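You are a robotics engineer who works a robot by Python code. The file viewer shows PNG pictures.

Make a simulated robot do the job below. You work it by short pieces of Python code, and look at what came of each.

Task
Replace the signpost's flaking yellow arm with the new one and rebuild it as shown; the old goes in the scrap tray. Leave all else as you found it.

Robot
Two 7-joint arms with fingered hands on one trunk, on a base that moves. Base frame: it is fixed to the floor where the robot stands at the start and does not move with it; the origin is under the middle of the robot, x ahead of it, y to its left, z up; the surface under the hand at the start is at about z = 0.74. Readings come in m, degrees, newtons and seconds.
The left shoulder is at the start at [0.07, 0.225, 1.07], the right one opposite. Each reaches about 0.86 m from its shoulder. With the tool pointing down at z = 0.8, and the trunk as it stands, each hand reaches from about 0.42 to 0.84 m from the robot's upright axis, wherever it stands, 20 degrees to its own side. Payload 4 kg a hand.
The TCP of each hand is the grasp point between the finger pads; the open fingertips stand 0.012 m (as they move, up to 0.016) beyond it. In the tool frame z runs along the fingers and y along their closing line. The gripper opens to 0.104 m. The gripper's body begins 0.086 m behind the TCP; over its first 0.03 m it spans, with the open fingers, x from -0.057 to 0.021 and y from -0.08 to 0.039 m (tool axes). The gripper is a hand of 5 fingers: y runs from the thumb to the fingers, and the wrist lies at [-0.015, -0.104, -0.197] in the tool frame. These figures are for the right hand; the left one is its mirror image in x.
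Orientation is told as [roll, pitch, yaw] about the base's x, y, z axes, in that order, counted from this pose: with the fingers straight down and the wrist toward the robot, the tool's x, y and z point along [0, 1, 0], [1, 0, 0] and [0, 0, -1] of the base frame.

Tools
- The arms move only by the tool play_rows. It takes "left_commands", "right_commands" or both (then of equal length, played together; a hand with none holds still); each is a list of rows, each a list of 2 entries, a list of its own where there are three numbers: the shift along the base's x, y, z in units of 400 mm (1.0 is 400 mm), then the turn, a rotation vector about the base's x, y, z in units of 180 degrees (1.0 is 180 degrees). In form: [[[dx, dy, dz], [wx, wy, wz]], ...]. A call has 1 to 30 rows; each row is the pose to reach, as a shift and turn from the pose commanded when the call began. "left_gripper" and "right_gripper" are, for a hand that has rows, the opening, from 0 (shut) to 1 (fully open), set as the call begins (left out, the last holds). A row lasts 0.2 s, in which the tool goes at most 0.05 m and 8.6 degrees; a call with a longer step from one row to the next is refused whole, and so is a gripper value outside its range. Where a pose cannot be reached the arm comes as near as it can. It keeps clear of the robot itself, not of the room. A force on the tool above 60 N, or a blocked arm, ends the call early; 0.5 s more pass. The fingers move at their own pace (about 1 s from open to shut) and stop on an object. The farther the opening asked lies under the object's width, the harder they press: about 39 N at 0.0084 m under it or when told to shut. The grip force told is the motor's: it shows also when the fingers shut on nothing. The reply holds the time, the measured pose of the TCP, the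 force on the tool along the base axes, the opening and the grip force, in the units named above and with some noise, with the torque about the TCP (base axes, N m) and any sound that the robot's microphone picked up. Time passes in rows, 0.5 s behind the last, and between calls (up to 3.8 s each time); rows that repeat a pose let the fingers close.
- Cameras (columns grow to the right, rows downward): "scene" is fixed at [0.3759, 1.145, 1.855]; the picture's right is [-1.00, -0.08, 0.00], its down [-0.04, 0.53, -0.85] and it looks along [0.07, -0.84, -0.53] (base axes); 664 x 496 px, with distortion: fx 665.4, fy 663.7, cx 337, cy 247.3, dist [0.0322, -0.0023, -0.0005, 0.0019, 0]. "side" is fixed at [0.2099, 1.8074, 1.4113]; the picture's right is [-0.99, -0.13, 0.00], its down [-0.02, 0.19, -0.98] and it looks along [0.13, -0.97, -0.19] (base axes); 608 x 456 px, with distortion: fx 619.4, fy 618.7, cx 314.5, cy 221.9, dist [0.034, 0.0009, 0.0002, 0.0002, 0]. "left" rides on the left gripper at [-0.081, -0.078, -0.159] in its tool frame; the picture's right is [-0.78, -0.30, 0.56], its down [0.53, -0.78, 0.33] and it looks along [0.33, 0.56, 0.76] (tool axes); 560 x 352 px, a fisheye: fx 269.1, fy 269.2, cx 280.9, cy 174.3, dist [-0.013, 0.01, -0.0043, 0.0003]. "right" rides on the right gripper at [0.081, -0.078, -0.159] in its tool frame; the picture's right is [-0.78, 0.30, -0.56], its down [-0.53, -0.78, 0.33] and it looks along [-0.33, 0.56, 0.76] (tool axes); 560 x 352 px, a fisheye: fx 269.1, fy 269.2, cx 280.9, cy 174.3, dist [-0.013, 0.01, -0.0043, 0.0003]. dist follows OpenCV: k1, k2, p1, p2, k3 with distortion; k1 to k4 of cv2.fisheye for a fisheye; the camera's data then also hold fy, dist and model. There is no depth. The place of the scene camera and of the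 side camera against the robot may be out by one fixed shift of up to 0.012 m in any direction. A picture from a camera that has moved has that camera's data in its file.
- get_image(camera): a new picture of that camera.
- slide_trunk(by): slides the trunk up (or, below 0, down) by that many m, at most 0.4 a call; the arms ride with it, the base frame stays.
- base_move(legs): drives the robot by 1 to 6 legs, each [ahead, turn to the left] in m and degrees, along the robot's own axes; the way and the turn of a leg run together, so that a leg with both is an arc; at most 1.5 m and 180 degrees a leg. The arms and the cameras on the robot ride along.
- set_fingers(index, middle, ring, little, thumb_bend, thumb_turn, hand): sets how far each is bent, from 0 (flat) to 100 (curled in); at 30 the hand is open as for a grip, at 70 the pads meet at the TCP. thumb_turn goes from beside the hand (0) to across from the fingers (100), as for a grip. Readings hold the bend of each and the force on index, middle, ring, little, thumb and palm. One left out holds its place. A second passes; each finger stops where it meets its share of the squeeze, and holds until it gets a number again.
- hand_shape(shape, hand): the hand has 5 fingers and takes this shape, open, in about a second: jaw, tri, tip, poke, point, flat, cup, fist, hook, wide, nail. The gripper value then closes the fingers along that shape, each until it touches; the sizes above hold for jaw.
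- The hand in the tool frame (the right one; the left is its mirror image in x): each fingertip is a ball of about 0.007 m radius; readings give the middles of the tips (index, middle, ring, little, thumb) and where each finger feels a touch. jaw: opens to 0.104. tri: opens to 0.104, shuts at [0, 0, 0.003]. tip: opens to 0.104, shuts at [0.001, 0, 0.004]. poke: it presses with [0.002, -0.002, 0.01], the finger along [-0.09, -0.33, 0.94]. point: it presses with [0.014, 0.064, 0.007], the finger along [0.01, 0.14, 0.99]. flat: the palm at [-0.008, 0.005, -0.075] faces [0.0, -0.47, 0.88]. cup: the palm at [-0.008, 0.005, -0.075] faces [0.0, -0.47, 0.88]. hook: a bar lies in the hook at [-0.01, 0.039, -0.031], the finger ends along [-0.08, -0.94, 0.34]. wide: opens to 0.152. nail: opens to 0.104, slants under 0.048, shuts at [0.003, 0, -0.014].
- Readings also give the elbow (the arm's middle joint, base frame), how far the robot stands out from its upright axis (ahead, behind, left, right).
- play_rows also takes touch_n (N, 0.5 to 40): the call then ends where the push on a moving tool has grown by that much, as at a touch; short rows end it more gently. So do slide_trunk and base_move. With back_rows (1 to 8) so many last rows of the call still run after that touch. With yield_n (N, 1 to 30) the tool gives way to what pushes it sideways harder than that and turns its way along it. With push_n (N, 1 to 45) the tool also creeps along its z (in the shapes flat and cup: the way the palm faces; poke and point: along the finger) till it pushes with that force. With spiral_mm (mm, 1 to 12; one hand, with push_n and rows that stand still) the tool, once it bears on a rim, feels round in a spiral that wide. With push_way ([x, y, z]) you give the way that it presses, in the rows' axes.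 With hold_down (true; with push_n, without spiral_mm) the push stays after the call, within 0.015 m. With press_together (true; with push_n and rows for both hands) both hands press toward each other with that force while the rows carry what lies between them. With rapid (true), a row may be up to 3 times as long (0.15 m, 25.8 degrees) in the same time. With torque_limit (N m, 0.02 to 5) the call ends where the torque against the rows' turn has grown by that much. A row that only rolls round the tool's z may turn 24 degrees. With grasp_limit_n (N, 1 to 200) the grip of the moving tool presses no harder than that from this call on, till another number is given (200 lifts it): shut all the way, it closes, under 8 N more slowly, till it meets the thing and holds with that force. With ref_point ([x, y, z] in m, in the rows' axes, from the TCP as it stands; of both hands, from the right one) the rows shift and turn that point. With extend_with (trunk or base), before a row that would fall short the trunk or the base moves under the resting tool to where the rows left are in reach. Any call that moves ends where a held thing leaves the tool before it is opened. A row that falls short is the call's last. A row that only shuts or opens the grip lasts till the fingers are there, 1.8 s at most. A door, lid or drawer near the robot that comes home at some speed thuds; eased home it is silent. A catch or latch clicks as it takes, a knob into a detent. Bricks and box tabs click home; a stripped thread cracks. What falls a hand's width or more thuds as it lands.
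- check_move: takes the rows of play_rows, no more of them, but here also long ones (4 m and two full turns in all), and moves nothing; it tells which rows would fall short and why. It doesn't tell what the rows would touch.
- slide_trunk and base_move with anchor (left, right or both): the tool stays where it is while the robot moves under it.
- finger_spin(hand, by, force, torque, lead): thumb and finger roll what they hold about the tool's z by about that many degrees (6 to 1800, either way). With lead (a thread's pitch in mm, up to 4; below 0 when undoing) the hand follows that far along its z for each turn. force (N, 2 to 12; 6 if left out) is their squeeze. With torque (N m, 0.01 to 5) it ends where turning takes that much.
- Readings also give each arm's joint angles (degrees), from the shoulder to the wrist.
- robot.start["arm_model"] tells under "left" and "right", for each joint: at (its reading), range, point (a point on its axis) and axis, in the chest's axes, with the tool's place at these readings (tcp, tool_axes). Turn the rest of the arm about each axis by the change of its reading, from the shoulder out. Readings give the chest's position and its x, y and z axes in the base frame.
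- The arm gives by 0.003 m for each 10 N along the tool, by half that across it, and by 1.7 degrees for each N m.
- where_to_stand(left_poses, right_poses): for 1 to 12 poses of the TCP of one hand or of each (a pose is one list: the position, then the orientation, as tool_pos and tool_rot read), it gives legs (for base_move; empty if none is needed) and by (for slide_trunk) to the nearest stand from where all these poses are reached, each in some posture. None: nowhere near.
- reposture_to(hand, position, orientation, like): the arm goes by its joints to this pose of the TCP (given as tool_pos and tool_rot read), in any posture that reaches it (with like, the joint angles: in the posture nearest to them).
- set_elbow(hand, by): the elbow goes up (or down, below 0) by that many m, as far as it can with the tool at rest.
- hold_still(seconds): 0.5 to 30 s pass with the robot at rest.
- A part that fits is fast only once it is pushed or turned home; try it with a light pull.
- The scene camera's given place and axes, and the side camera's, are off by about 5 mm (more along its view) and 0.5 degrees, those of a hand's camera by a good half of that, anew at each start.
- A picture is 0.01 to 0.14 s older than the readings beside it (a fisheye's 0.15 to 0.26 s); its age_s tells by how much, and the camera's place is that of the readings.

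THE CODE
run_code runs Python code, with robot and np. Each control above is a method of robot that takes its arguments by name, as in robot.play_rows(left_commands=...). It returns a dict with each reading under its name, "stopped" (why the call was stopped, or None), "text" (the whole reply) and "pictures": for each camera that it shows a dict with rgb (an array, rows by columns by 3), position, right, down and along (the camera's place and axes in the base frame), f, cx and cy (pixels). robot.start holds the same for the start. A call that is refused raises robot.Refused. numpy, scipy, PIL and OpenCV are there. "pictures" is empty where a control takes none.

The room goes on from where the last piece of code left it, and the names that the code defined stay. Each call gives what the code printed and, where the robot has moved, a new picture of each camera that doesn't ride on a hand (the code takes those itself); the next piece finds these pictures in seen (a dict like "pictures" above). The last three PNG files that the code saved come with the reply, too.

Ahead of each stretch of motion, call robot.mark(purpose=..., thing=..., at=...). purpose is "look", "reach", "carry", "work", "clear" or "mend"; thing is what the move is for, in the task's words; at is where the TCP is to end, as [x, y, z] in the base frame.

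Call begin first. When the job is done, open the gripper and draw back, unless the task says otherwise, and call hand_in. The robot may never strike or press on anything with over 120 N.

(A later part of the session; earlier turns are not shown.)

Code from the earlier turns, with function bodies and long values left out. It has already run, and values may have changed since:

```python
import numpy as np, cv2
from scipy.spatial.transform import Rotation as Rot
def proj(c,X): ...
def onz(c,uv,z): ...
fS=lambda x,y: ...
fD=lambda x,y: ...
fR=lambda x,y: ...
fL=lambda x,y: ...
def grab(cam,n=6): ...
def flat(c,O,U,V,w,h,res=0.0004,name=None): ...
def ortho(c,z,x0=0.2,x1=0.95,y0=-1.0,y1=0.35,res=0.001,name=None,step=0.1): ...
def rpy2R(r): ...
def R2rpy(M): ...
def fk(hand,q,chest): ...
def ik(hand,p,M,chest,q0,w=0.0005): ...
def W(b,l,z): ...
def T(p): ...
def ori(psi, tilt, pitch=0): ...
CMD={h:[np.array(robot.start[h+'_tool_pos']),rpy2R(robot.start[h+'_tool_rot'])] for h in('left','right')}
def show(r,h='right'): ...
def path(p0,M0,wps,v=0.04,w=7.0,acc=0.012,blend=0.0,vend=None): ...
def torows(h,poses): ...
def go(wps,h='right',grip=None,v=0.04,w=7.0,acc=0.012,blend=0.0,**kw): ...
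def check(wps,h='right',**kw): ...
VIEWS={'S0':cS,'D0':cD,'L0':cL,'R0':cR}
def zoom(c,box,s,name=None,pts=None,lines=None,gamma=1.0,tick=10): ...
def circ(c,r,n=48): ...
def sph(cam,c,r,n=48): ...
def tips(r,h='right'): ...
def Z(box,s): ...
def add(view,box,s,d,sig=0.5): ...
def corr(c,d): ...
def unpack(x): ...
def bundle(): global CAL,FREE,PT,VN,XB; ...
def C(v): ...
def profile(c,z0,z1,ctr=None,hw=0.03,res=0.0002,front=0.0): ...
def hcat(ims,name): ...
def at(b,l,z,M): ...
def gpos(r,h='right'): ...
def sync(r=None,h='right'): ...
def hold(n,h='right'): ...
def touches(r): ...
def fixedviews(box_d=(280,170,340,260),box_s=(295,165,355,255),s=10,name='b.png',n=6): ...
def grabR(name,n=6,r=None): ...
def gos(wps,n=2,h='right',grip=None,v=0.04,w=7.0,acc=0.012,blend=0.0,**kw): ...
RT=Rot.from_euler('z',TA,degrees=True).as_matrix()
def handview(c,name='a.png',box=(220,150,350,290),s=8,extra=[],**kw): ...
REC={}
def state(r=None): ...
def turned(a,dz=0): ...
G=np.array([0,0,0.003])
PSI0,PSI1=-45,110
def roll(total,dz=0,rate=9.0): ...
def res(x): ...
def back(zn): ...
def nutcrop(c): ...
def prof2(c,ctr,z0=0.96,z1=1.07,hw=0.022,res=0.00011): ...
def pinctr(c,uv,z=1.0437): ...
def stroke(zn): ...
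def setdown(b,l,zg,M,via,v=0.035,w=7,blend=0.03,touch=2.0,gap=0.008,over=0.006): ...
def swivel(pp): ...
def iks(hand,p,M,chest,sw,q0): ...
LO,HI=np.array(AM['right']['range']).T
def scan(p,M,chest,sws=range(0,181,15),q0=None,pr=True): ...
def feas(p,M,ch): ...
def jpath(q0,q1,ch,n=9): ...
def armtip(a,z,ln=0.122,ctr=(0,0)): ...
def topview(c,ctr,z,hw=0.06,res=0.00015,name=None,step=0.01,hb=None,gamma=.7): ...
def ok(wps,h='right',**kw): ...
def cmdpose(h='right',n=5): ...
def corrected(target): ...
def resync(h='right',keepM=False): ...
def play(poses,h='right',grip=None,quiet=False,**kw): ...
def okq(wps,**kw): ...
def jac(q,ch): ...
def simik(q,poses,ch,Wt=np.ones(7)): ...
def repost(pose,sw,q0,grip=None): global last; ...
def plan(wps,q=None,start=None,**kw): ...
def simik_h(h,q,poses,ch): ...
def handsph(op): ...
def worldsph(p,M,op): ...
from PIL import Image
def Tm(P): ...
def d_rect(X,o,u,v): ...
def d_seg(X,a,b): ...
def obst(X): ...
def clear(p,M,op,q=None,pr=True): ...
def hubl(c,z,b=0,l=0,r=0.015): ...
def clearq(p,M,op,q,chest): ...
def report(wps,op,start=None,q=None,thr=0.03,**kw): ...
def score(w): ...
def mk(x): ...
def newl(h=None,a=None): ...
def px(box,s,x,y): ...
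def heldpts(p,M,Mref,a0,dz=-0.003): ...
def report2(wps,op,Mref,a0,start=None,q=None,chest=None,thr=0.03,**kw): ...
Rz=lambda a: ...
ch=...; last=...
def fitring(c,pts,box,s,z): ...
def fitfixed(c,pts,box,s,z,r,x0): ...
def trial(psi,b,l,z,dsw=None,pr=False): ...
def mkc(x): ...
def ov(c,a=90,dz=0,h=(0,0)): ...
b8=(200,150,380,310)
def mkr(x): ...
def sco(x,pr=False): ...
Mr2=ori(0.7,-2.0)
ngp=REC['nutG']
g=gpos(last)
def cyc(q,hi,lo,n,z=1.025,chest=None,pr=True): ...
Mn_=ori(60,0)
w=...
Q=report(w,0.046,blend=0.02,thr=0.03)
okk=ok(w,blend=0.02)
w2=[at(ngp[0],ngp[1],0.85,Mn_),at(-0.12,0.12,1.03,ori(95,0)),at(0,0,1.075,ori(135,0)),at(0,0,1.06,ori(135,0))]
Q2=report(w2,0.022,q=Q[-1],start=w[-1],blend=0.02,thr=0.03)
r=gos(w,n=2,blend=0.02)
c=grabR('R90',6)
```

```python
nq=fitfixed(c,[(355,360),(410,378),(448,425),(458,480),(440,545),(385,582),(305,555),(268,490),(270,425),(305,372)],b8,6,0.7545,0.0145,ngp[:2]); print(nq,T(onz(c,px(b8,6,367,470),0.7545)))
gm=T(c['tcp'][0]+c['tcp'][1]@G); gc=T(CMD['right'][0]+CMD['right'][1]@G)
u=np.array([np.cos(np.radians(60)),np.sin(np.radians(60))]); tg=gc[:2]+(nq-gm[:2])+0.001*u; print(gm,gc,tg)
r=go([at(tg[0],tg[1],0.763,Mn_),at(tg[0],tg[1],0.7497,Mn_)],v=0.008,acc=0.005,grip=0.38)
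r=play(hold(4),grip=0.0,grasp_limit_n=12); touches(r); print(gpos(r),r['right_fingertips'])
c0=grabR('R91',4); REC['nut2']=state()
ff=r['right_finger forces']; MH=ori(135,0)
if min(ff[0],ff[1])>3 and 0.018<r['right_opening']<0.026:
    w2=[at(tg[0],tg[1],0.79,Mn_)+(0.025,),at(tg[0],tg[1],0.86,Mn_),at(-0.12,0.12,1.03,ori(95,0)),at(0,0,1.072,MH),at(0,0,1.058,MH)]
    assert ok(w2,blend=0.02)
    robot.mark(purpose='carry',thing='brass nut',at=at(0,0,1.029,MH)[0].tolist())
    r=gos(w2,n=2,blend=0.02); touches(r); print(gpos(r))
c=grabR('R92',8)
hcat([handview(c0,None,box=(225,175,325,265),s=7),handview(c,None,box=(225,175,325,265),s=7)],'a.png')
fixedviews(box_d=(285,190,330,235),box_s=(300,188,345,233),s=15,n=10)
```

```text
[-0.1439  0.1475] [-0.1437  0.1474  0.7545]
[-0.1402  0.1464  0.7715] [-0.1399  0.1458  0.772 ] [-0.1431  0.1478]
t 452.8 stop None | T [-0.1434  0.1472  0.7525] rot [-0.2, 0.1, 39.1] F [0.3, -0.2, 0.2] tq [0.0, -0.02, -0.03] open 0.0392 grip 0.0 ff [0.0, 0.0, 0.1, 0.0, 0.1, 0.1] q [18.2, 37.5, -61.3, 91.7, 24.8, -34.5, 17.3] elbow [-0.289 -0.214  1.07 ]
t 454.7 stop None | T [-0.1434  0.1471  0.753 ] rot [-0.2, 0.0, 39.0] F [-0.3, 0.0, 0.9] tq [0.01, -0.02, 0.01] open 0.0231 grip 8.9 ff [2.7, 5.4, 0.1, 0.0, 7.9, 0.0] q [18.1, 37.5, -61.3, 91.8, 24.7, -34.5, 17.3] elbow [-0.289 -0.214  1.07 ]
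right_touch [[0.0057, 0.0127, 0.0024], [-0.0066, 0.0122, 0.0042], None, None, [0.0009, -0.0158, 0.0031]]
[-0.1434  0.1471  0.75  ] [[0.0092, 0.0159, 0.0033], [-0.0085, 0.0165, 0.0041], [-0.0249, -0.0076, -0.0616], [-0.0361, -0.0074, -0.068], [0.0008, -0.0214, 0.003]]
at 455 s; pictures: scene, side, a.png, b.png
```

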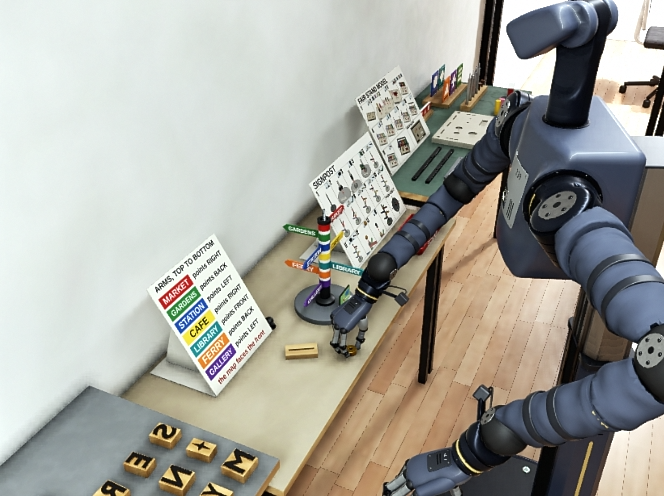

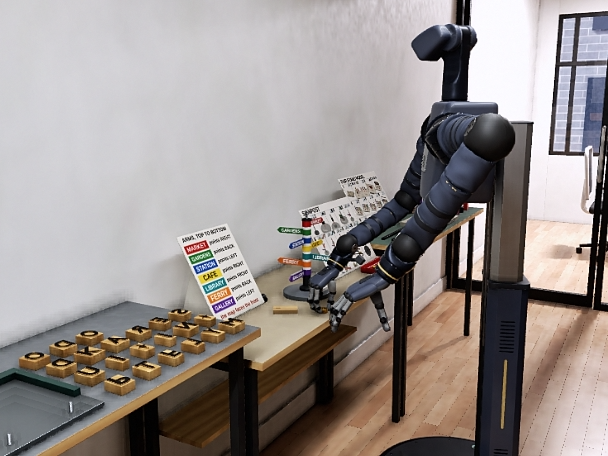

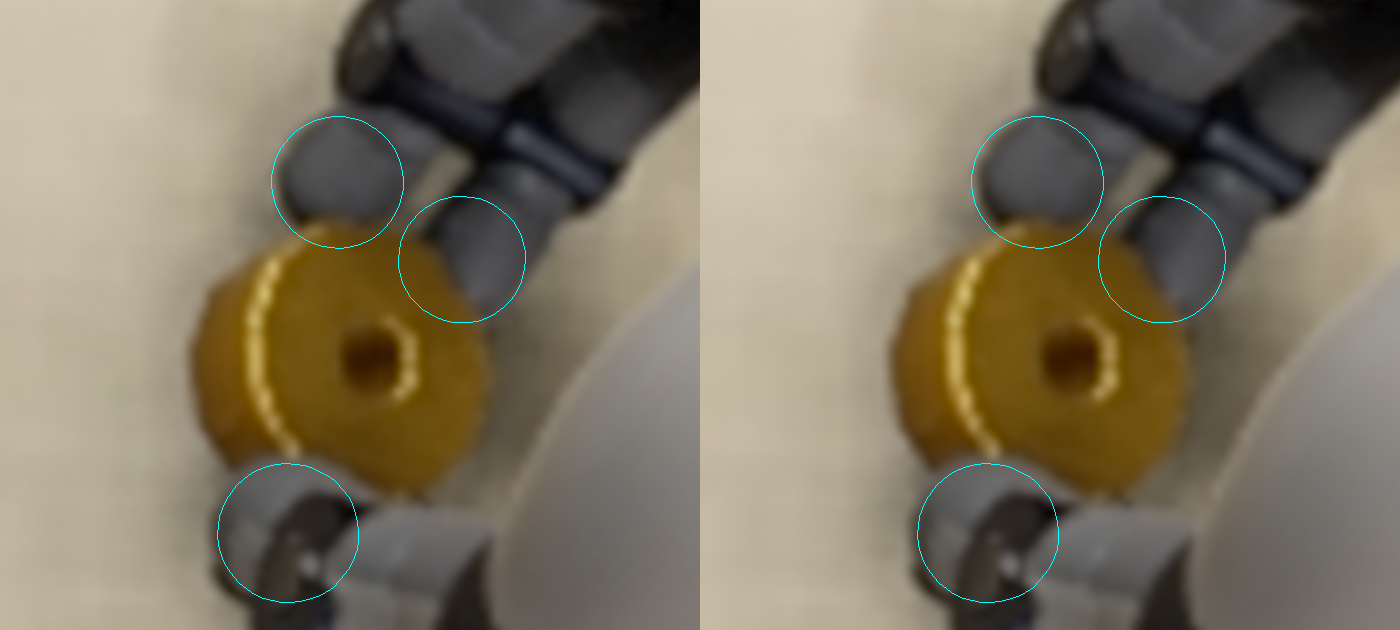

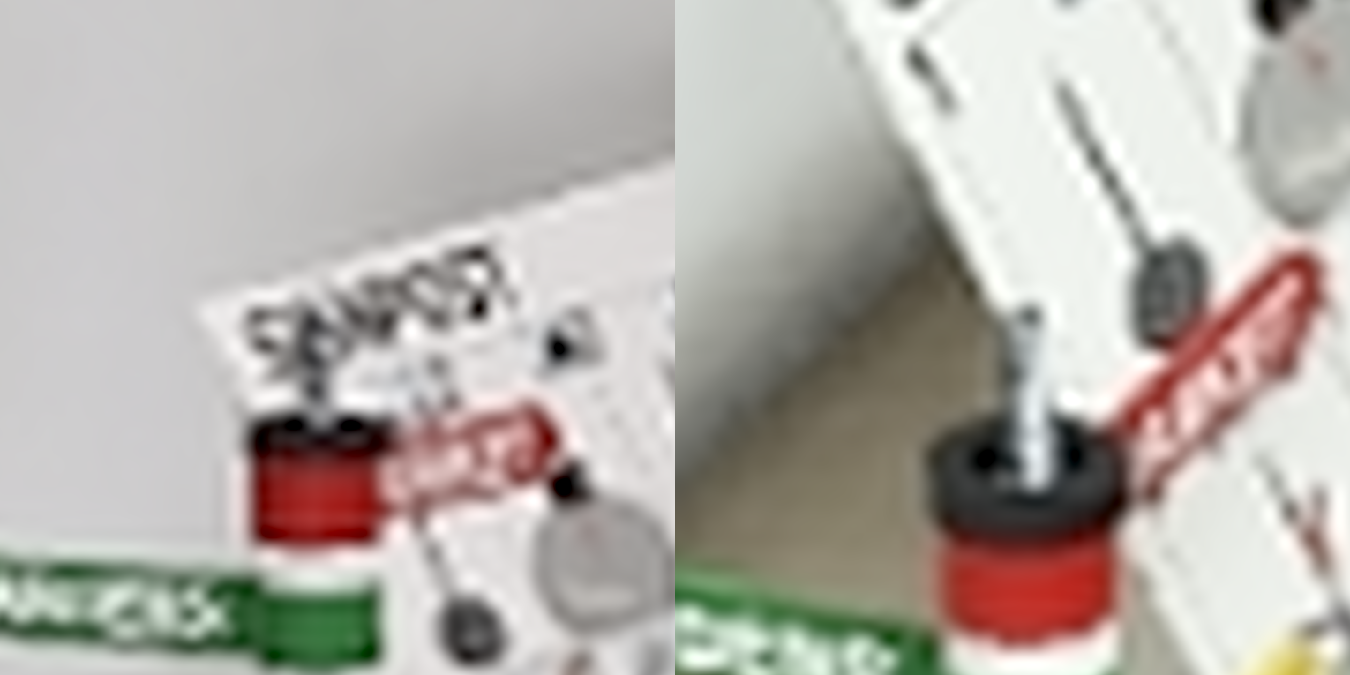

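```python
w2=[at(tg[0],tg[1],0.79,Mn_)+(0.025,),at(tg[0],tg[1],0.86,Mn_),at(-0.12,0.12,1.03,ori(95,0)),at(0,0,1.072,MH),at(0,0,1.058,MH)]
assert ok(w2,blend=0.02)
robot.mark(purpose='carry',thing='brass nut',at=at(0,0,1.029,MH)[0].tolist())
r=gos(w2,n=2,blend=0.02); touches(r); print(gpos(r))
c=grabR('R92',8)
hcat([handview(c0,None,box=(205,175,325,275),s=6),handview(c,None,box=(205,175,325,275),s=6)],'a.png')
fixedviews(box_d=(285,190,330,235),box_s=(300,188,345,233),s=15,n=10)
```

```text
t 458.7 stop None | T [0.0005 0.0007 1.0615] rot [-0.2, 0.0, 114.2] F [0.1, 0.7, -0.8] tq [0.04, 0.05, -0.02] open 0.0215 grip 12.0 ff [5.4, 7.1, 0.0, 0.0, 11.1, 0.0] q [61.6, 51.5, -55.2, 74.6, 107.2, -99.6, -92.3] elbow [-0.173 -0.235  1.231]
right_touch [[0.0065, 0.0121, 0.0037], [-0.0072, 0.011, 0.0037], None, None, [0.0001, -0.0163, 0.003]]
[0.0005 0.0008 1.0585]
at 459 s; pictures: scene, side, a.png, b.png
```

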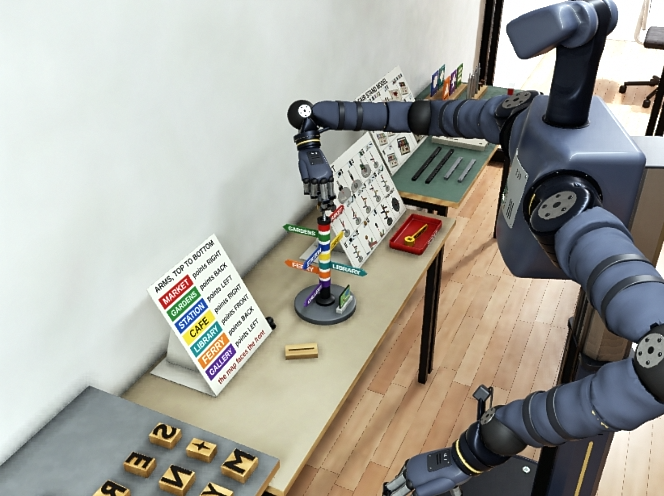

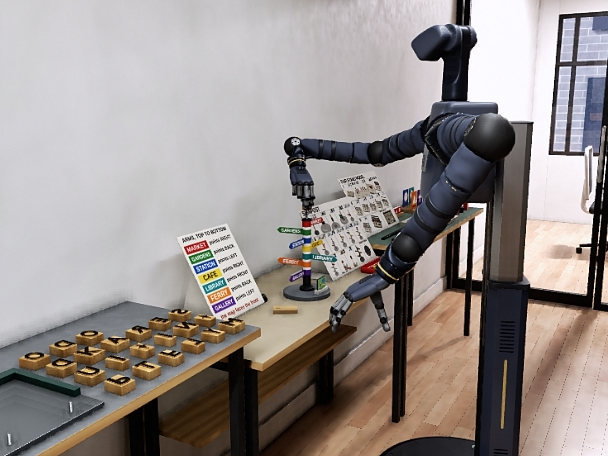

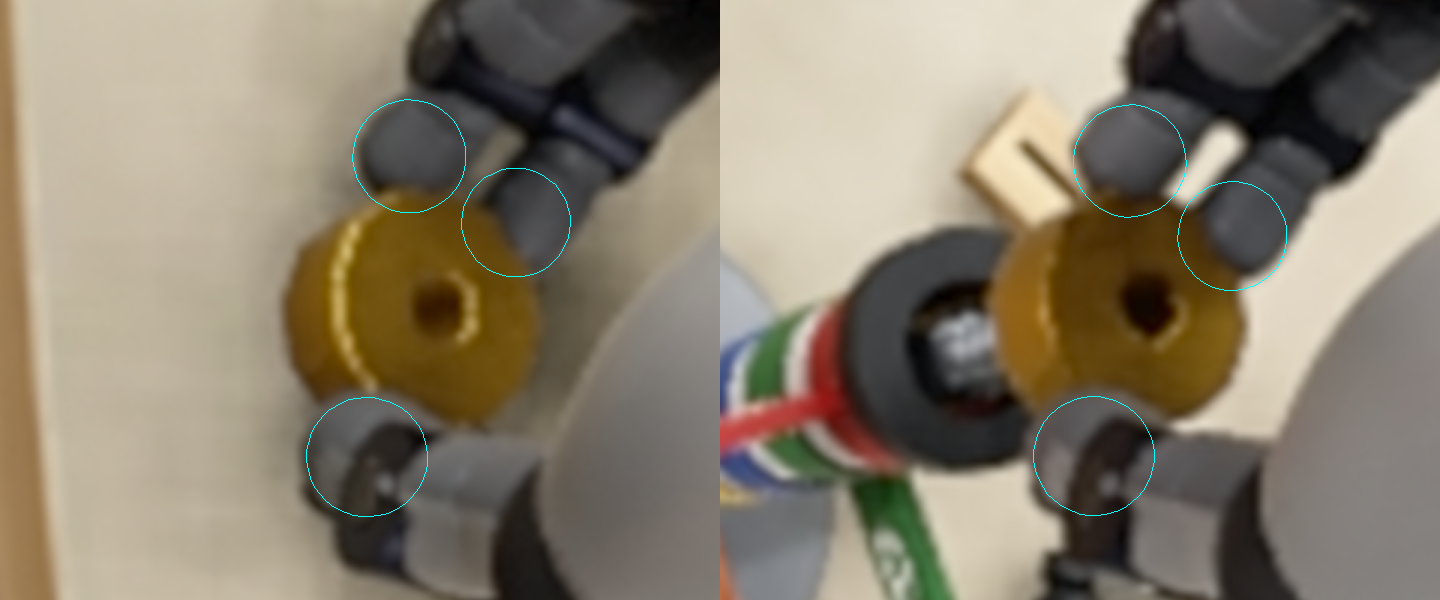

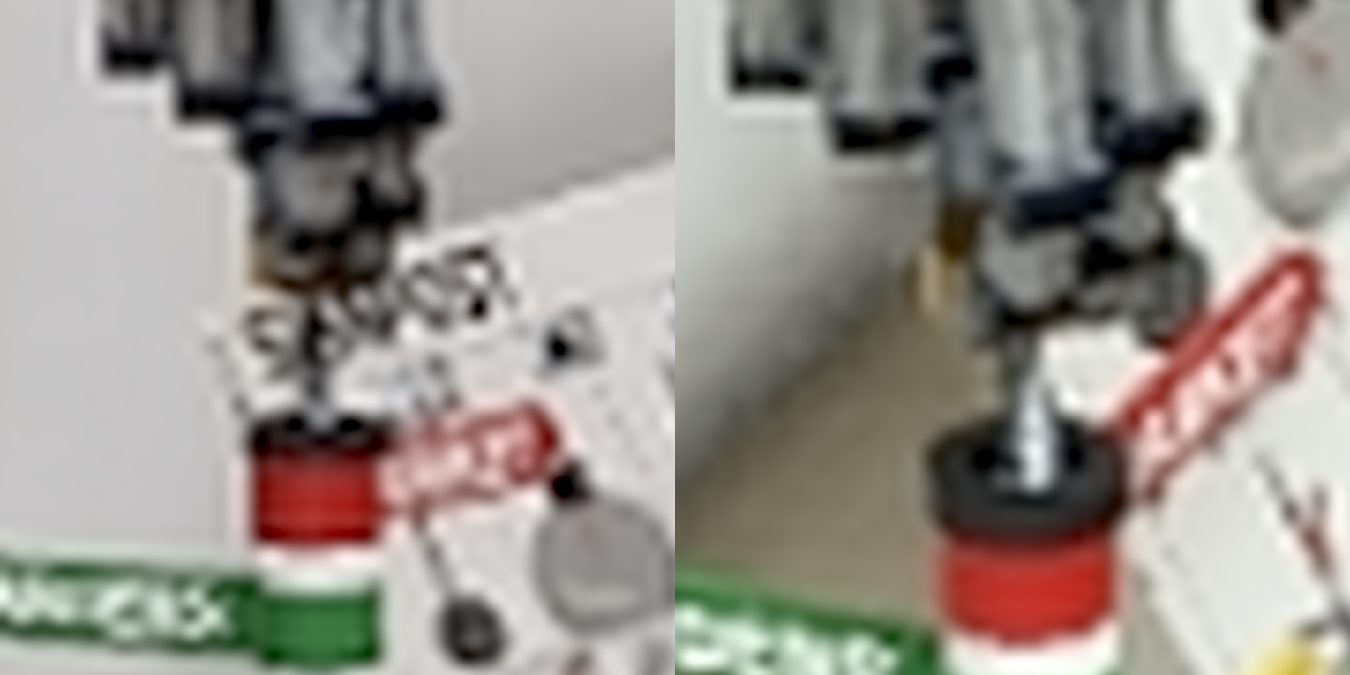

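```python
b10=(215,185,315,265); g=gpos(last)
cn=[circ(W(0,0,1.0132),.01725),circ(W(0,0,1.0132),.01),circ(W(0,0,1.0115),.004),circ(W(0,0,1.03),.004),circ(W(0,0,1.0437),.004),circ(W(0,0,g[2]+0.0045),.0145),circ(W(0,0,g[2]+0.0045),.0045),circ(W(0,0,g[2]-0.0095),.0145)]
I1=zoom(c,b10,10,None,gamma=0.55,lines=cn); I2=zoom(c,b10,10,None,gamma=0.55)
Image.fromarray(np.concatenate([np.array(I1),np.array(I2)],0)).save('a.png')
for k in ('R26','R27_0','R28','R29','R30','R31','R32','R33','R34','R35','R36','R37','R38','R39','R40'):
    v=VIEWS[k]
    if 'tcp' in v: print(k,T(v['tcp'][0]+v['tcp'][1]@G).round(4),R2rpy(v['tcp'][1]))
```

```text
R26 [-0.0029 -0.0024  1.0297] [ 0.3 -0.2 88.8]
R27_0 [ 0.0003 -0.0012  1.0354] [ 0.  -0.1 89.2]
R28 [ 0.0006 -0.0015  1.0625] [-0.2  0.  89.1]
R29 [-0.1428  0.1444  0.9258] [0.2 0.4 2.8]
R30 [-0.142   0.1445  0.7489] [0.2 0.4 2.8]
R31 [-0.142   0.1447  0.7489] [0.2 0.4 2.8]
R32 [-0.1428  0.1434  1.0376] [0.2 0.4 2.8]
R33 [-0.0018 -0.0433  1.0855] [  0.3   0.1 -21.1]
R34 [-0.0005 -0.0422  0.9943] [ -0.2  -0.1 -21. ]
R35 [ 0.0007 -0.0419  0.9958] [ -0.2  -0.2 -21. ]
R36 [-0.0001 -0.0417  0.999 ] [ -0.2  -0.2 -21. ]
R37 [-0.0001 -0.0403  1.014 ] [  2.5   0.2 -21.2]
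R38 [ 0.001  -0.0409  1.0738] [  2.1   0.1 -21.1]
R39 [-0.0039  0.0002  1.0123] [  7.   -2.7 -20.8]
R40 [-0.0004 -0.0008  1.0093] [  7.1  -2.7 -20.8]
at 459 s; pictures: a.png
```

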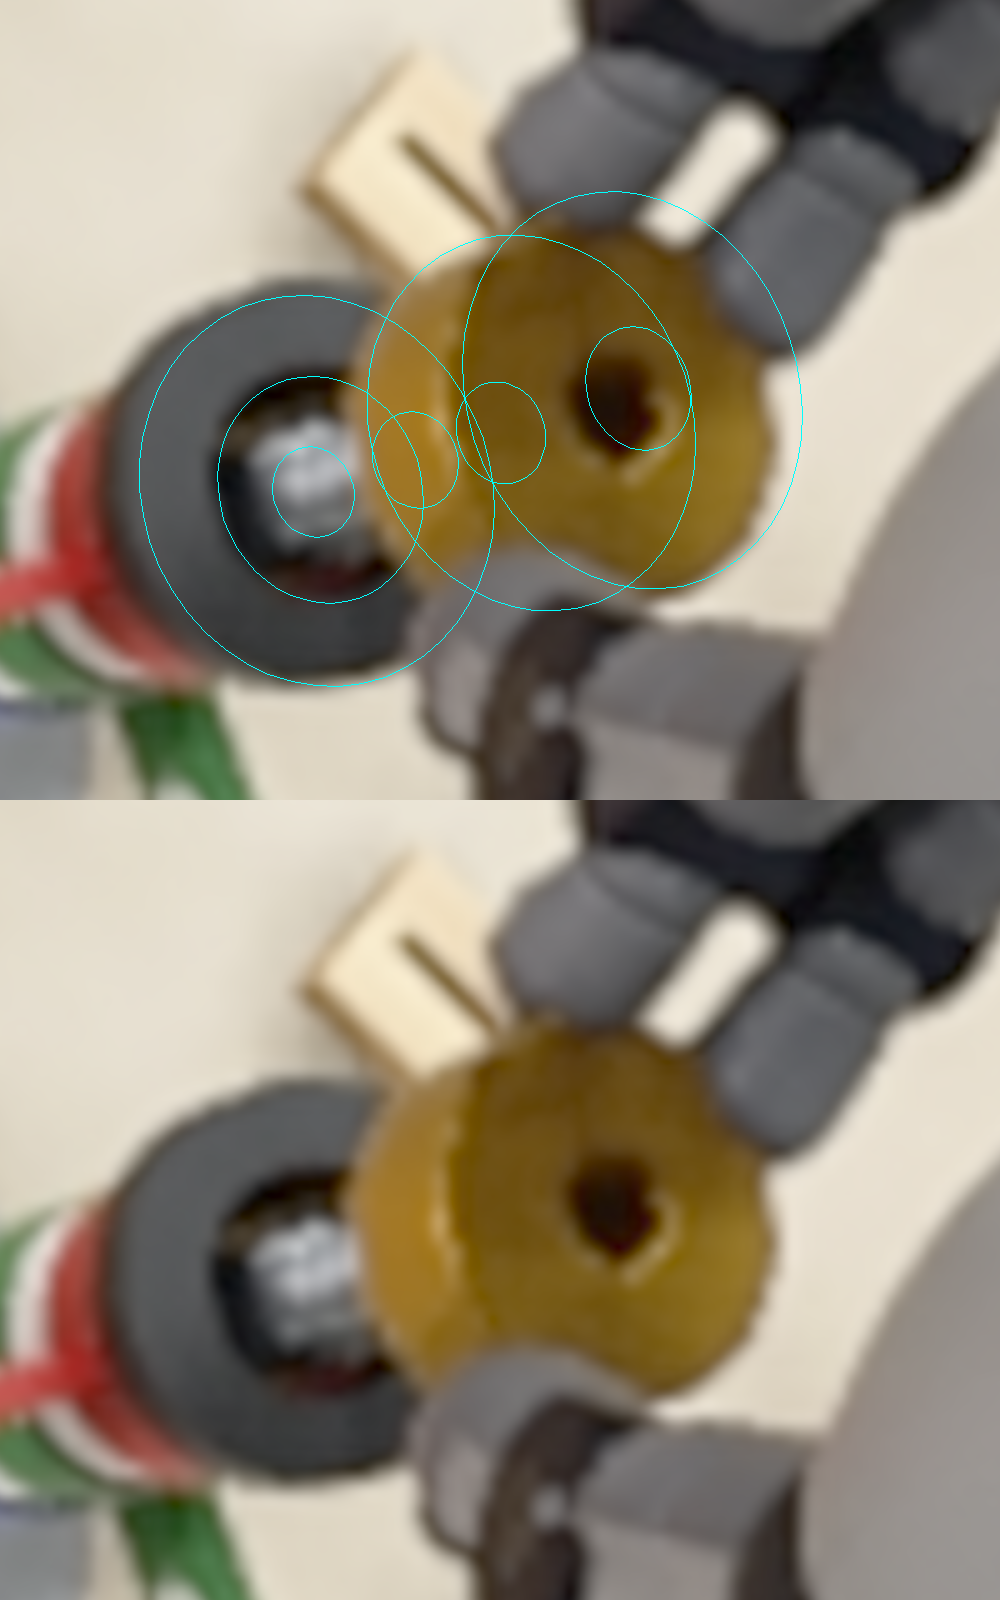

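```python
cD=C('Dn'); bd=(295,198,320,226)
def zat(cam,v,xy=(0,0)):
    zs=np.linspace(0.9,1.15,501); vv=proj(cam,[W(xy[0],xy[1],z) for z in zs])[:,1]; return np.interp(v,vv[::-1],zs[::-1])
im=cD['rgb'].astype(float)
for y in range(203,224): print(y,round(zat(cD,y),4),im[y,302].round(),im[y,303].round(),im[y,304].round(),im[y,306].round())
for zt in (g[2]+0.0045,g[2]+0.003,g[2]+0.002):
    n_=T(onz(c,px(b10,10,617,408),zt)); print(round(zt,4),n_.round(4))
print('stud',T(onz(c,px(b10,10,305,480),1.0115)).round(4),'collar',fitfixed(c,[(300,278),(200,305),(135,390),(128,500),(175,620),(300,680),(380,665)],b10,10,1.0132,0.01725,[0,0]))
```

```text
203 1.0695 [86. 85. 86.] [40. 40. 41.] [76. 76. 78.] [92. 89. 86.]
204 1.066 [89. 88. 87.] [27. 26. 27.] [51. 51. 53.] [88. 86. 85.]
205 1.0624 [61. 57. 52.] [22. 19. 17.] [40. 39. 39.] [47. 45. 45.]
206 1.0589 [84. 76. 65.] [53. 48. 41.] [32. 30. 28.] [6. 3. 2.]
207 1.0553 [108.  96.  81.] [70. 61. 50.] [45. 41. 37.] [26. 21. 18.]
208 1.0518 [100.  87.  69.] [58. 47. 32.] [68. 60. 54.] [36. 27. 22.]
209 1.0482 [130. 116. 100.] [80. 66. 51.] [23. 12.  3.] [22. 11.  5.]
210 1.0447 [195. 184. 172.] [172. 160. 148.] [127. 117. 108.] [52. 43. 39.]
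211 1.0411 [66. 59. 52.] [89. 82. 74.] [107. 100.  94.] [22. 17. 15.]
212 1.0375 [97. 91. 86.] [160. 154. 149.] [162. 157. 153.] [2. 0. 0.]
213 1.034 [84. 79. 74.] [54. 49. 45.] [98. 94. 90.] [22. 20. 20.]
214 1.0304 [202. 196. 192.] [136. 131. 126.] [76. 73. 69.] [18. 17. 17.]
215 1.0268 [200. 195. 190.] [118. 113. 108.] [84. 80. 76.] [47. 46. 46.]
216 1.0233 [197. 192. 188.] [198. 193. 189.] [196. 192. 188.] [34. 33. 34.]
217 1.0197 [180. 175. 172.] [191. 187. 183.] [152. 148. 146.] [85. 85. 86.]
218 1.0161 [79. 76. 74.] [47. 43. 42.] [21. 19. 18.] [88. 88. 90.]
219 1.0125 [19. 13. 12.] [12.  5.  5.] [19. 12. 12.] [20. 15. 17.]
220 1.009 [25.  7.  6.] [20.  0.  0.] [28.  2.  2.] [35. 12. 12.]
221 1.0054 [77. 39. 37.] [72. 17. 15.] [78. 17. 15.] [86. 24. 24.]
222 1.0018 [94. 40. 38.] [89.  9.  7.] [110.  17.  15.] [129.  29.  27.]
223 0.9982 [98. 39. 36.] [98.  7.  5.] [123.  15.  12.] [144.  23.  21.]
1.063 [ 0.0004 -0.0026  1.063 ]
1.0615 [ 0.0004 -0.0016  1.0615]
1.0605 [ 0.0004 -0.0009  1.0605]
stud [-0.0017 -0.0007  1.0115] collar [-0.0018 -0.0016]
at 459 s; pictures: none, as the robot has not moved
```

```python
p0,M0=CMD['right']; d=RT@np.array([-0.0021,0.0013,0])
r=go([(p0+d+[0,0,-0.002],M0),(p0+d+[0,0,-0.012],M0)+(0.002,),(p0+d+[0,0,-0.034],M0)+(0.004,)],v=0.002,acc=0.003,touch_n=3); touches(r); print(gpos(r))
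c=grabR('R93',6)
zoom(c,b10,10,'a.png',gamma=0.55)
fixedviews(box_d=(285,190,330,235),box_s=(300,188,345,233),s=15,n=6)
```

```text
t 461.7 stop stopped in row 12 (right hand): the force on the tool changed by as much as was asked; the commanded pose now lies on the row's line, as far along as the tool got | T [-0.0024  0.0013  1.0359] rot [-0.1, 0.0, 114.2] F [0.4, -0.7, 0.3] tq [0.0, 0.03, 0.0] open 0.0215 grip 12.3 ff [5.5, 7.1, 0.0, 0.1, 11.5, 0.0] q [59.0, 50.9, -55.4, 73.8, 105.9, -97.4, -94.2] elbow [-0.173 -0.232  1.222]
right_touch [[0.0062, 0.012, 0.0045], [-0.0066, 0.0106, 0.0031], None, None, [0.0019, -0.0161, 0.0033]]
[-0.0024  0.0013  1.0329]
at 462 s; pictures: scene, side, a.png, b.png
```

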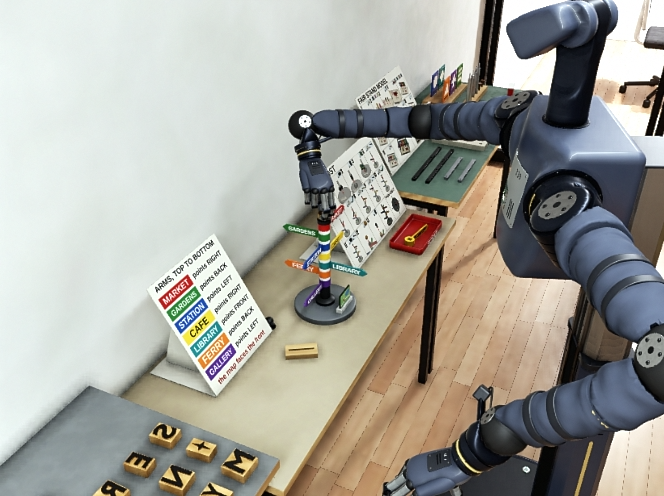

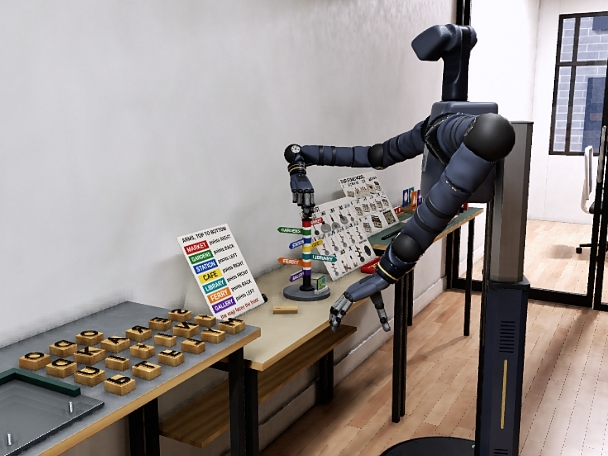

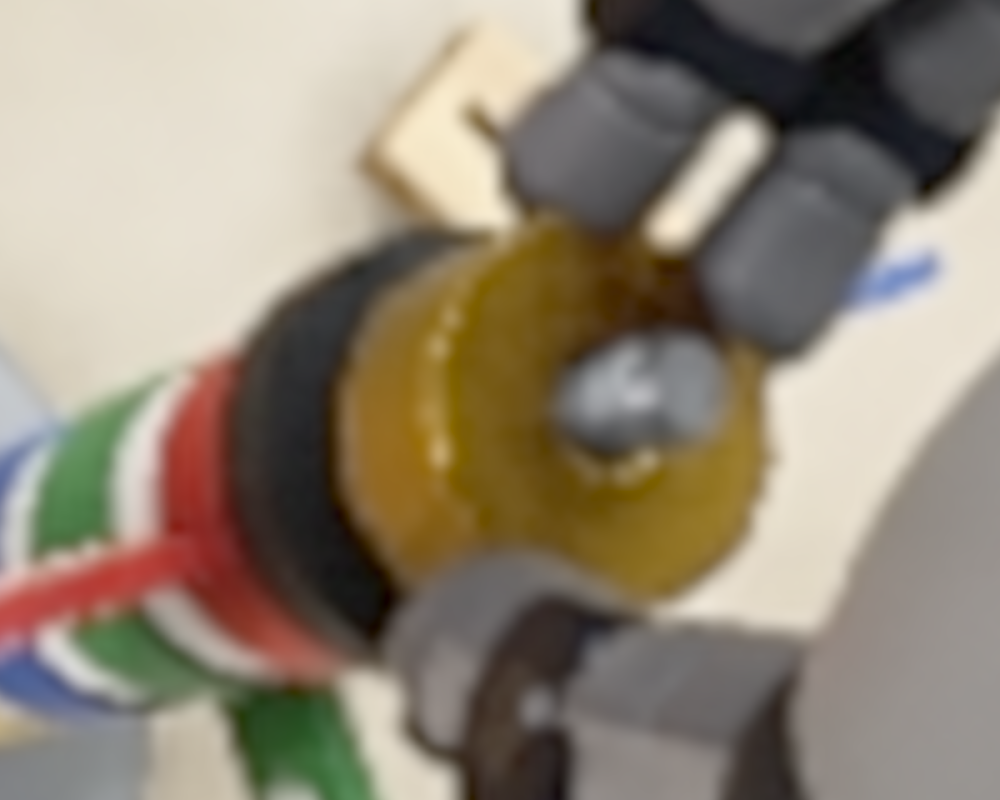

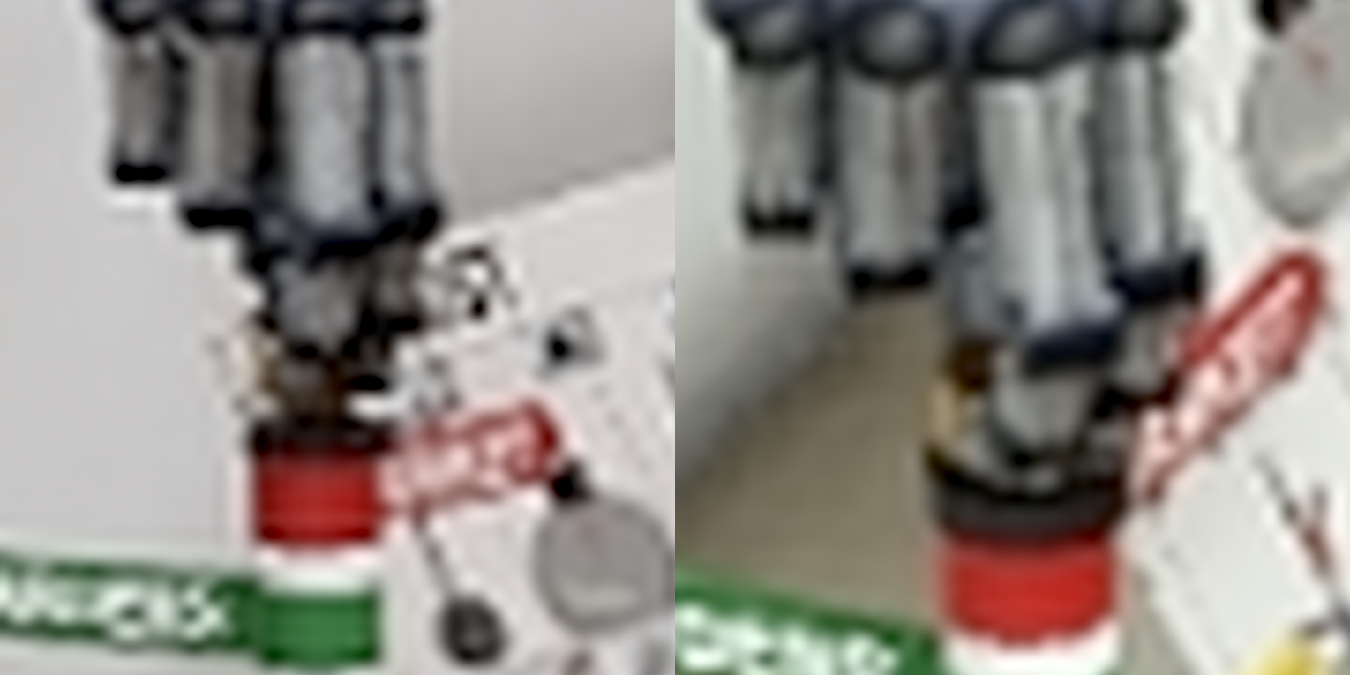

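```python
def rollabout(total,off,rate=9.0,dz=0):
    p0,M0=CMD['right']; ax=p0+M0@off; n=int(np.ceil(abs(total)/rate))+2
    w=np.ones(n); w[0]=w[-1]=.3; w[1]=w[-2]=.7; s=np.cumsum(w)/w.sum()
    return [(ax+Rz(total*x)@(p0-ax)+[0,0,dz*x],Rz(total*x)@M0) for x in s]
OFF=np.array([0.0015,-0.0018,0])
robot.mark(purpose='work',thing='brass nut',at=at(0,0,1.029,ori(-20,0))[0].tolist())
ps=rollabout(-155,OFF)
print(robot.check_move(right_commands=torows('right',ps))['text'].split('\n')[0])
r=play(ps,push_n=3,yield_n=1.5,torque_limit=0.15); touches(r); print(gpos(r)); print(r['text'][:600])
c=grabR('R94',6)
zoom(c,b10,10,'a.png',gamma=0.55)
fixedviews(box_d=(285,190,330,235),box_s=(300,188,345,233),s=15,n=8)
```

```text
every row is in reach
t 466.2 stop None | T [ 0.0007 -0.0009  1.0343] rot [0.5, -0.1, -41.0] F [0.7, 0.6, 2.3] tq [-0.03, 0.0, -0.01] open 0.0227 grip 11.7 ff [5.7, 7.8, 0.1, 0.1, 11.2, 0.0] q [42.0, 55.1, -49.3, 117.7, 29.1, -99.0, 85.7] elbow [-0.216 -0.266  1.186]
right_touch [[0.0061, 0.0118, 0.0041], [-0.0075, 0.0116, 0.0031], None, None, [0.0, -0.0159, 0.0029]]
[ 0.0007 -0.0009  1.0313]
t: 466.2
left_tool_pos: [0.2782, 0.4193, 0.9007]
left_tool_rot: [0.0, -0.1, -0.2]
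left_force: [-0.3, 0.7, 1.1]
left_wrist_torque: [0.01, -0.01, -0.02]
left_opening: 0.1037
left_finger_force: 0.0
left_shape: jaw
left_bend: [30.0, 30.0, 30.0, 30.0, 30.0, 97.0]
left_finger forces: [0.1, 0.1, 0.0, 0.0, 0.0, 0.0]
left_fingertips: [[-0.0045, 0.0579, 0.0032], [0.011, 0.0595, 0.0042], [0.0285, 0.0604, -0.0008], [0.0424, 0.0568, -0.0195], [0.0011, -0.0591, 0.0013]]
left_joint angles: [52.8, 100.9, -114.8, 126.0, -19.3, -26.7, 102.6]
left_elbow: [0.0314, 0.5524, 1.3448]
right_tool_pos: [0.5125, -0.3156,
at 466 s; pictures: scene, side, a.png, b.png
```

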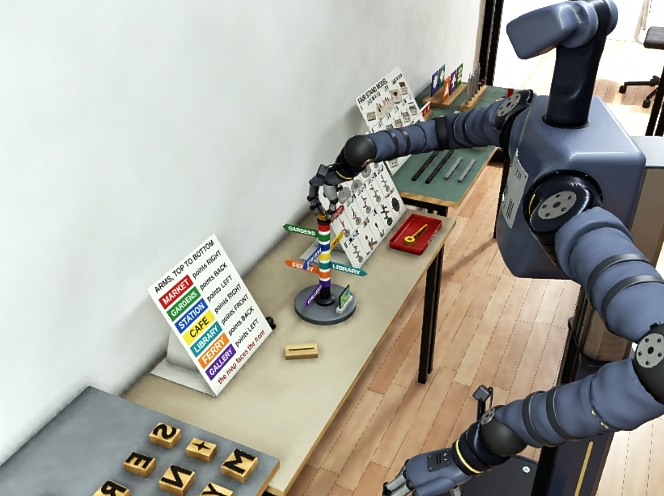

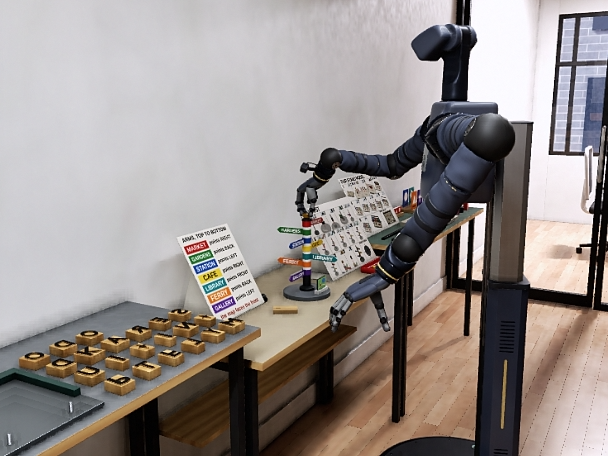

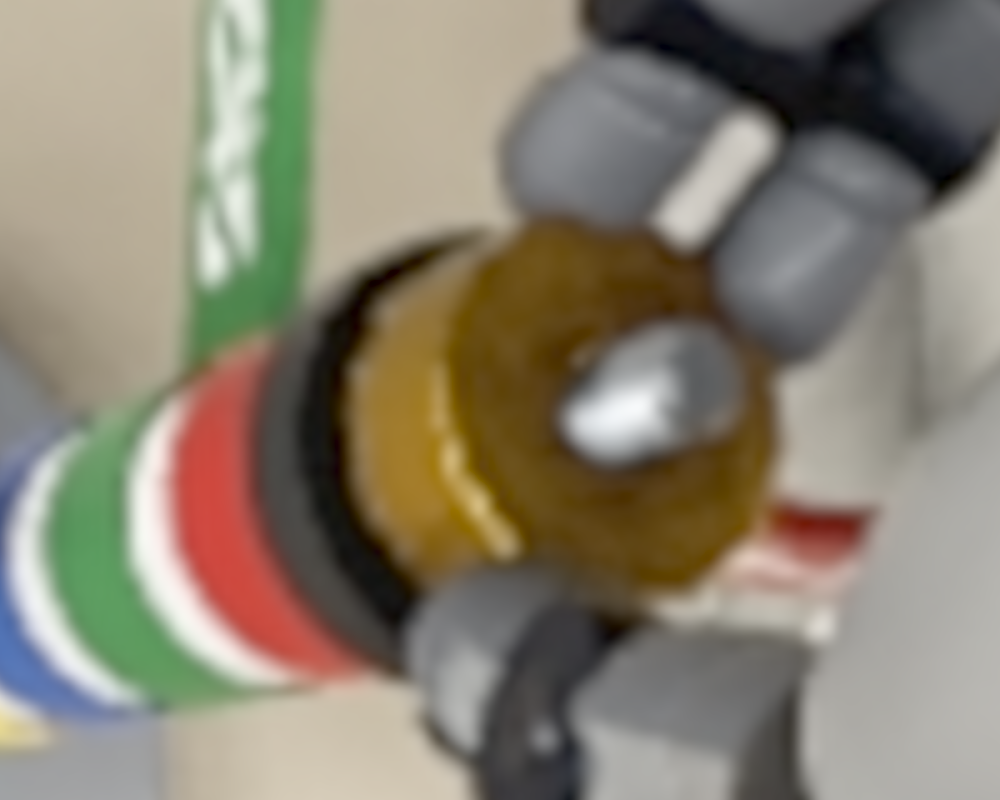

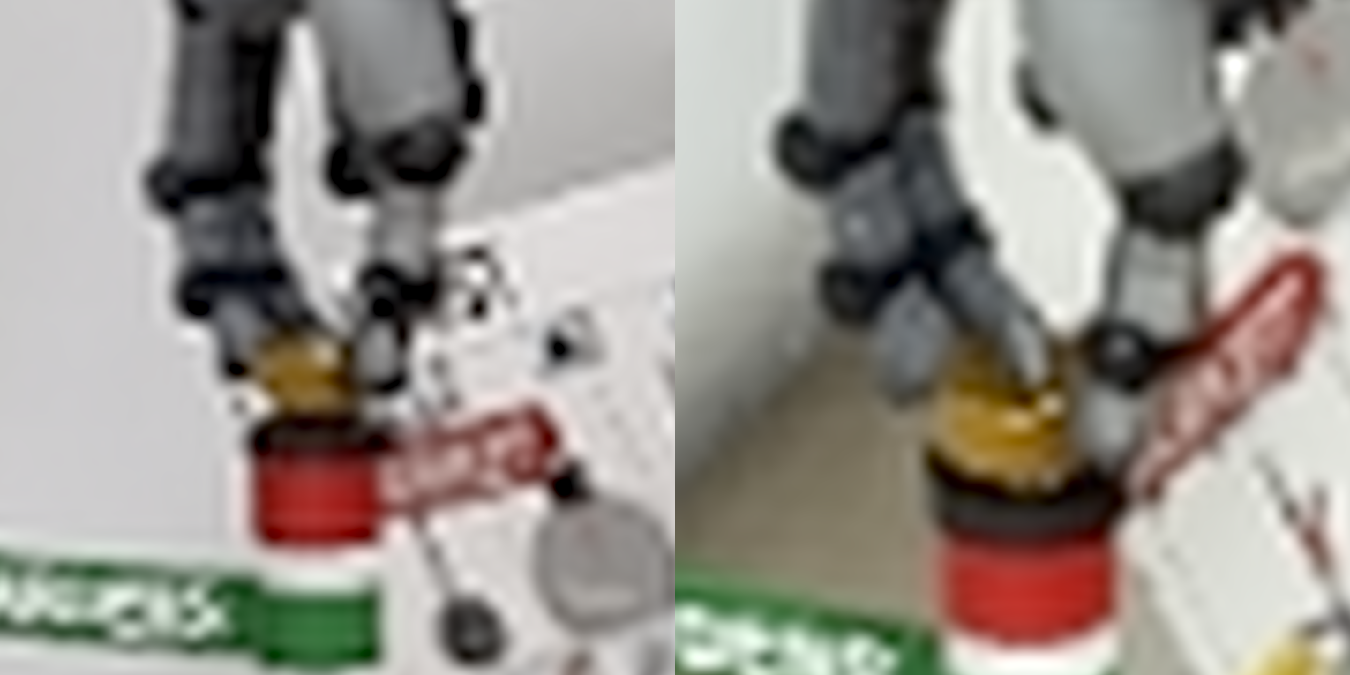

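```python
PH,PL=135,-20
def rewind(zn,xy=(-0.0021,0.0010)):
    p0,M0=CMD['right']; p1,M1=at(xy[0],xy[1],zn,ori(PH,0))
    tot=PH-(R2rpy(M0)[2]+21); n=int(np.ceil(abs(tot)/13))+2
    w=np.ones(n); w[0]=w[-1]=.3; w[1]=w[-2]=.7; s=np.cumsum(w)/w.sum()
    E=Rot.from_matrix(M1@(Rz(tot)@M0).T).as_rotvec()
    ps=[(p0+(p1-p0)*x,Rot.from_rotvec(E*x).as_matrix()@Rz(tot*x)@M0) for x in s]
    return play(hold(2)+ps,grip=0.40,quiet=True)
def tighten(push=None,lim=0.15,force=12,rate=9.0):
    r=play(hold(3),grip=0.0,grasp_limit_n=force,quiet=True); f0=r['right_force']; ff=r['right_finger forces']
    kw=dict(yield_n=1.5,torque_limit=lim); 
    if push: kw['push_n']=push
    r=play(rollabout(PL-PH,OFF,rate=rate,dz=0 if push else -0.00065),**kw); print('  at close',f0,ff,' G',gpos(r)); return r
NS=1; zn=1.0295; pics=[zoom(c,b10,4,gamma=0.55)]
for i in range(2):
    r=rewind(zn)
    if r['stopped']: show(r); break
    r=tighten(push=2.5 if i==0 else None); NS+=1; zn-=0.00065
    cc=grabR('N%d'%NS,4); pics.append(zoom(cc,b10,4,gamma=0.55))
    if r['stopped']: break
hcat(pics,'a.png')
fixedviews(box_d=(285,190,330,235),box_s=(300,188,345,233),s=15,n=8)
```

```text
t 476.6 stop None | T [-0.0008 -0.0022  1.0301] rot [0.3, -0.2, -41.0] F [2.2, 0.9, 2.2] tq [0.04, -0.03, 0.05] open 0.0227 grip 12.1 ff [8.0, 4.7, 0.0, 0.1, 9.9, 0.1] q [39.2, 53.7, -46.1, 117.6, 27.3, -99.6, 84.0] elbow [-0.224 -0.264  1.172]
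  at close [1.3, 1.0, 0.5] [2.9, 2.4, 0.0, 0.1, 4.7, 0.0]  G [-0.0008 -0.0022  1.0271]
Traceback (most recent call last):
  File "code139", line 19, in <module>
    cc=grabR('N%d'%NS,4); pics.append(zoom(cc,b10,4,gamma=0.55))
  File "code19", line 9, in grabR
    VIEWS[name]=c; return C(name)
                          ~^^^^^^
  File "code11", line 54, in C
    def C(v): return corr(VIEWS[v],CAL[v[0]])
                                   ~~~^^^^^^
KeyError: 'N'
at 477 s; pictures: scene, side
```

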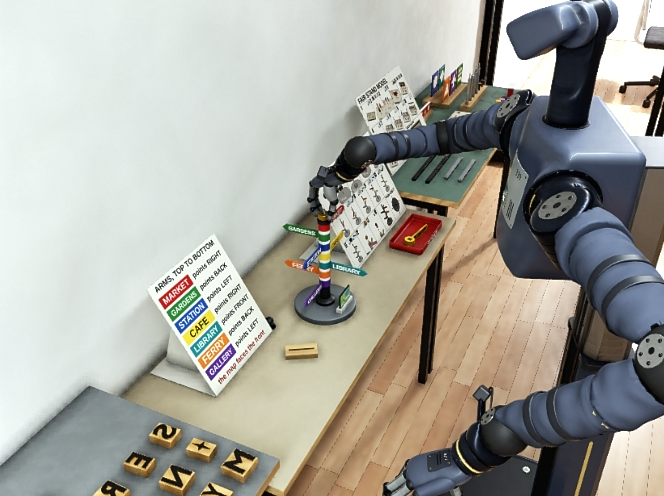

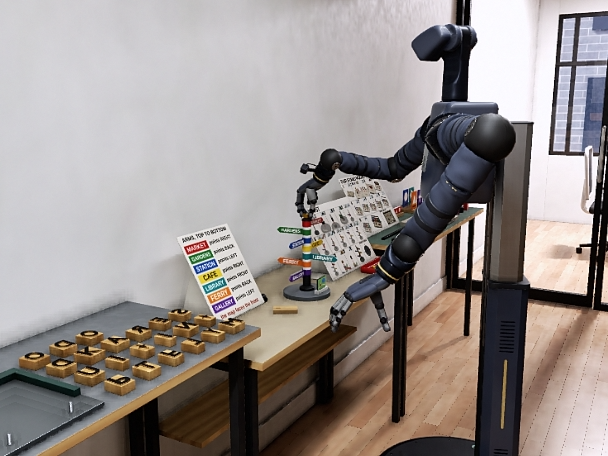

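```python
OFF=np.array([0.0001,-0.0018,0])
cc=grabR('RN2',4); pics.append(zoom(cc,b10,4,gamma=0.55)); zn=1.0285
for i in range(3):
    r=rewind(zn,xy=(-0.0019,0.0012))
    if r['stopped']: show(r); break
    r=tighten(rate=11); NS+=1; zn-=0.00065
    cc=grabR('RN%d'%NS,4); pics.append(zoom(cc,b10,4,gamma=0.55))
    if r['stopped']: break
Image.fromarray(np.concatenate([np.array(p) for p in pics[-4:]],1)).save('a.png')
fixedviews(box_d=(285,190,330,235),box_s=(300,188,345,233),s=15,n=8)
```

```text
t 487.4 stop None | T [ 0.0018 -0.0027  1.0314] rot [0.2, -0.2, -40.9] F [-1.2, -2.5, 0.1] tq [-0.05, -0.02, 0.04] open 0.0201 grip 12.4 ff [8.5, 5.4, 0.0, 0.1, 10.9, 0.0] q [37.9, 52.3, -43.9, 117.0, 26.3, -100.4, 82.2] elbow [-0.221 -0.261  1.166]
  at close [-0.7, 1.5, 0.3] [6.3, 3.4, 0.1, 0.1, 8.1, 0.0]  G [ 0.0018 -0.0027  1.0284]
t 497.4 stop None | T [ 0.0027 -0.0024  1.0312] rot [0.6, 0.3, -41.3] F [-1.4, 0.2, -0.9] tq [0.02, -0.02, 0.04] open 0.0201 grip 12.5 ff [8.5, 4.9, 0.0, 0.0, 11.6, 0.0] q [36.8, 52.0, -42.4, 117.2, 26.3, -100.6, 81.9] elbow [-0.223 -0.261  1.166]
  at close [-0.6, 0.4, 0.4] [5.5, 2.9, 0.0, 0.0, 8.0, 0.1]  G [ 0.0027 -0.0024  1.0282]
t 507.2 stop None | T [ 0.0023 -0.0024  1.0292] rot [0.4, 0.1, -41.0] F [-1.2, -2.7, -0.1] tq [-0.02, -0.03, 0.0] open 0.0223 grip 12.5 ff [7.5, 6.2, 0.0, 0.0, 9.8, 0.1] q [35.5, 51.0, -40.8, 116.9, 24.9, -100.9, 80.4] elbow [-0.224 -0.257  1.155]
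  at close [-0.5, 0.5, -0.6] [5.7, 4.0, 0.0, 0.0, 8.8, 0.0]  G [ 0.0023 -0.0024  1.0262]
at 507 s; pictures: scene, side, a.png, b.png
```

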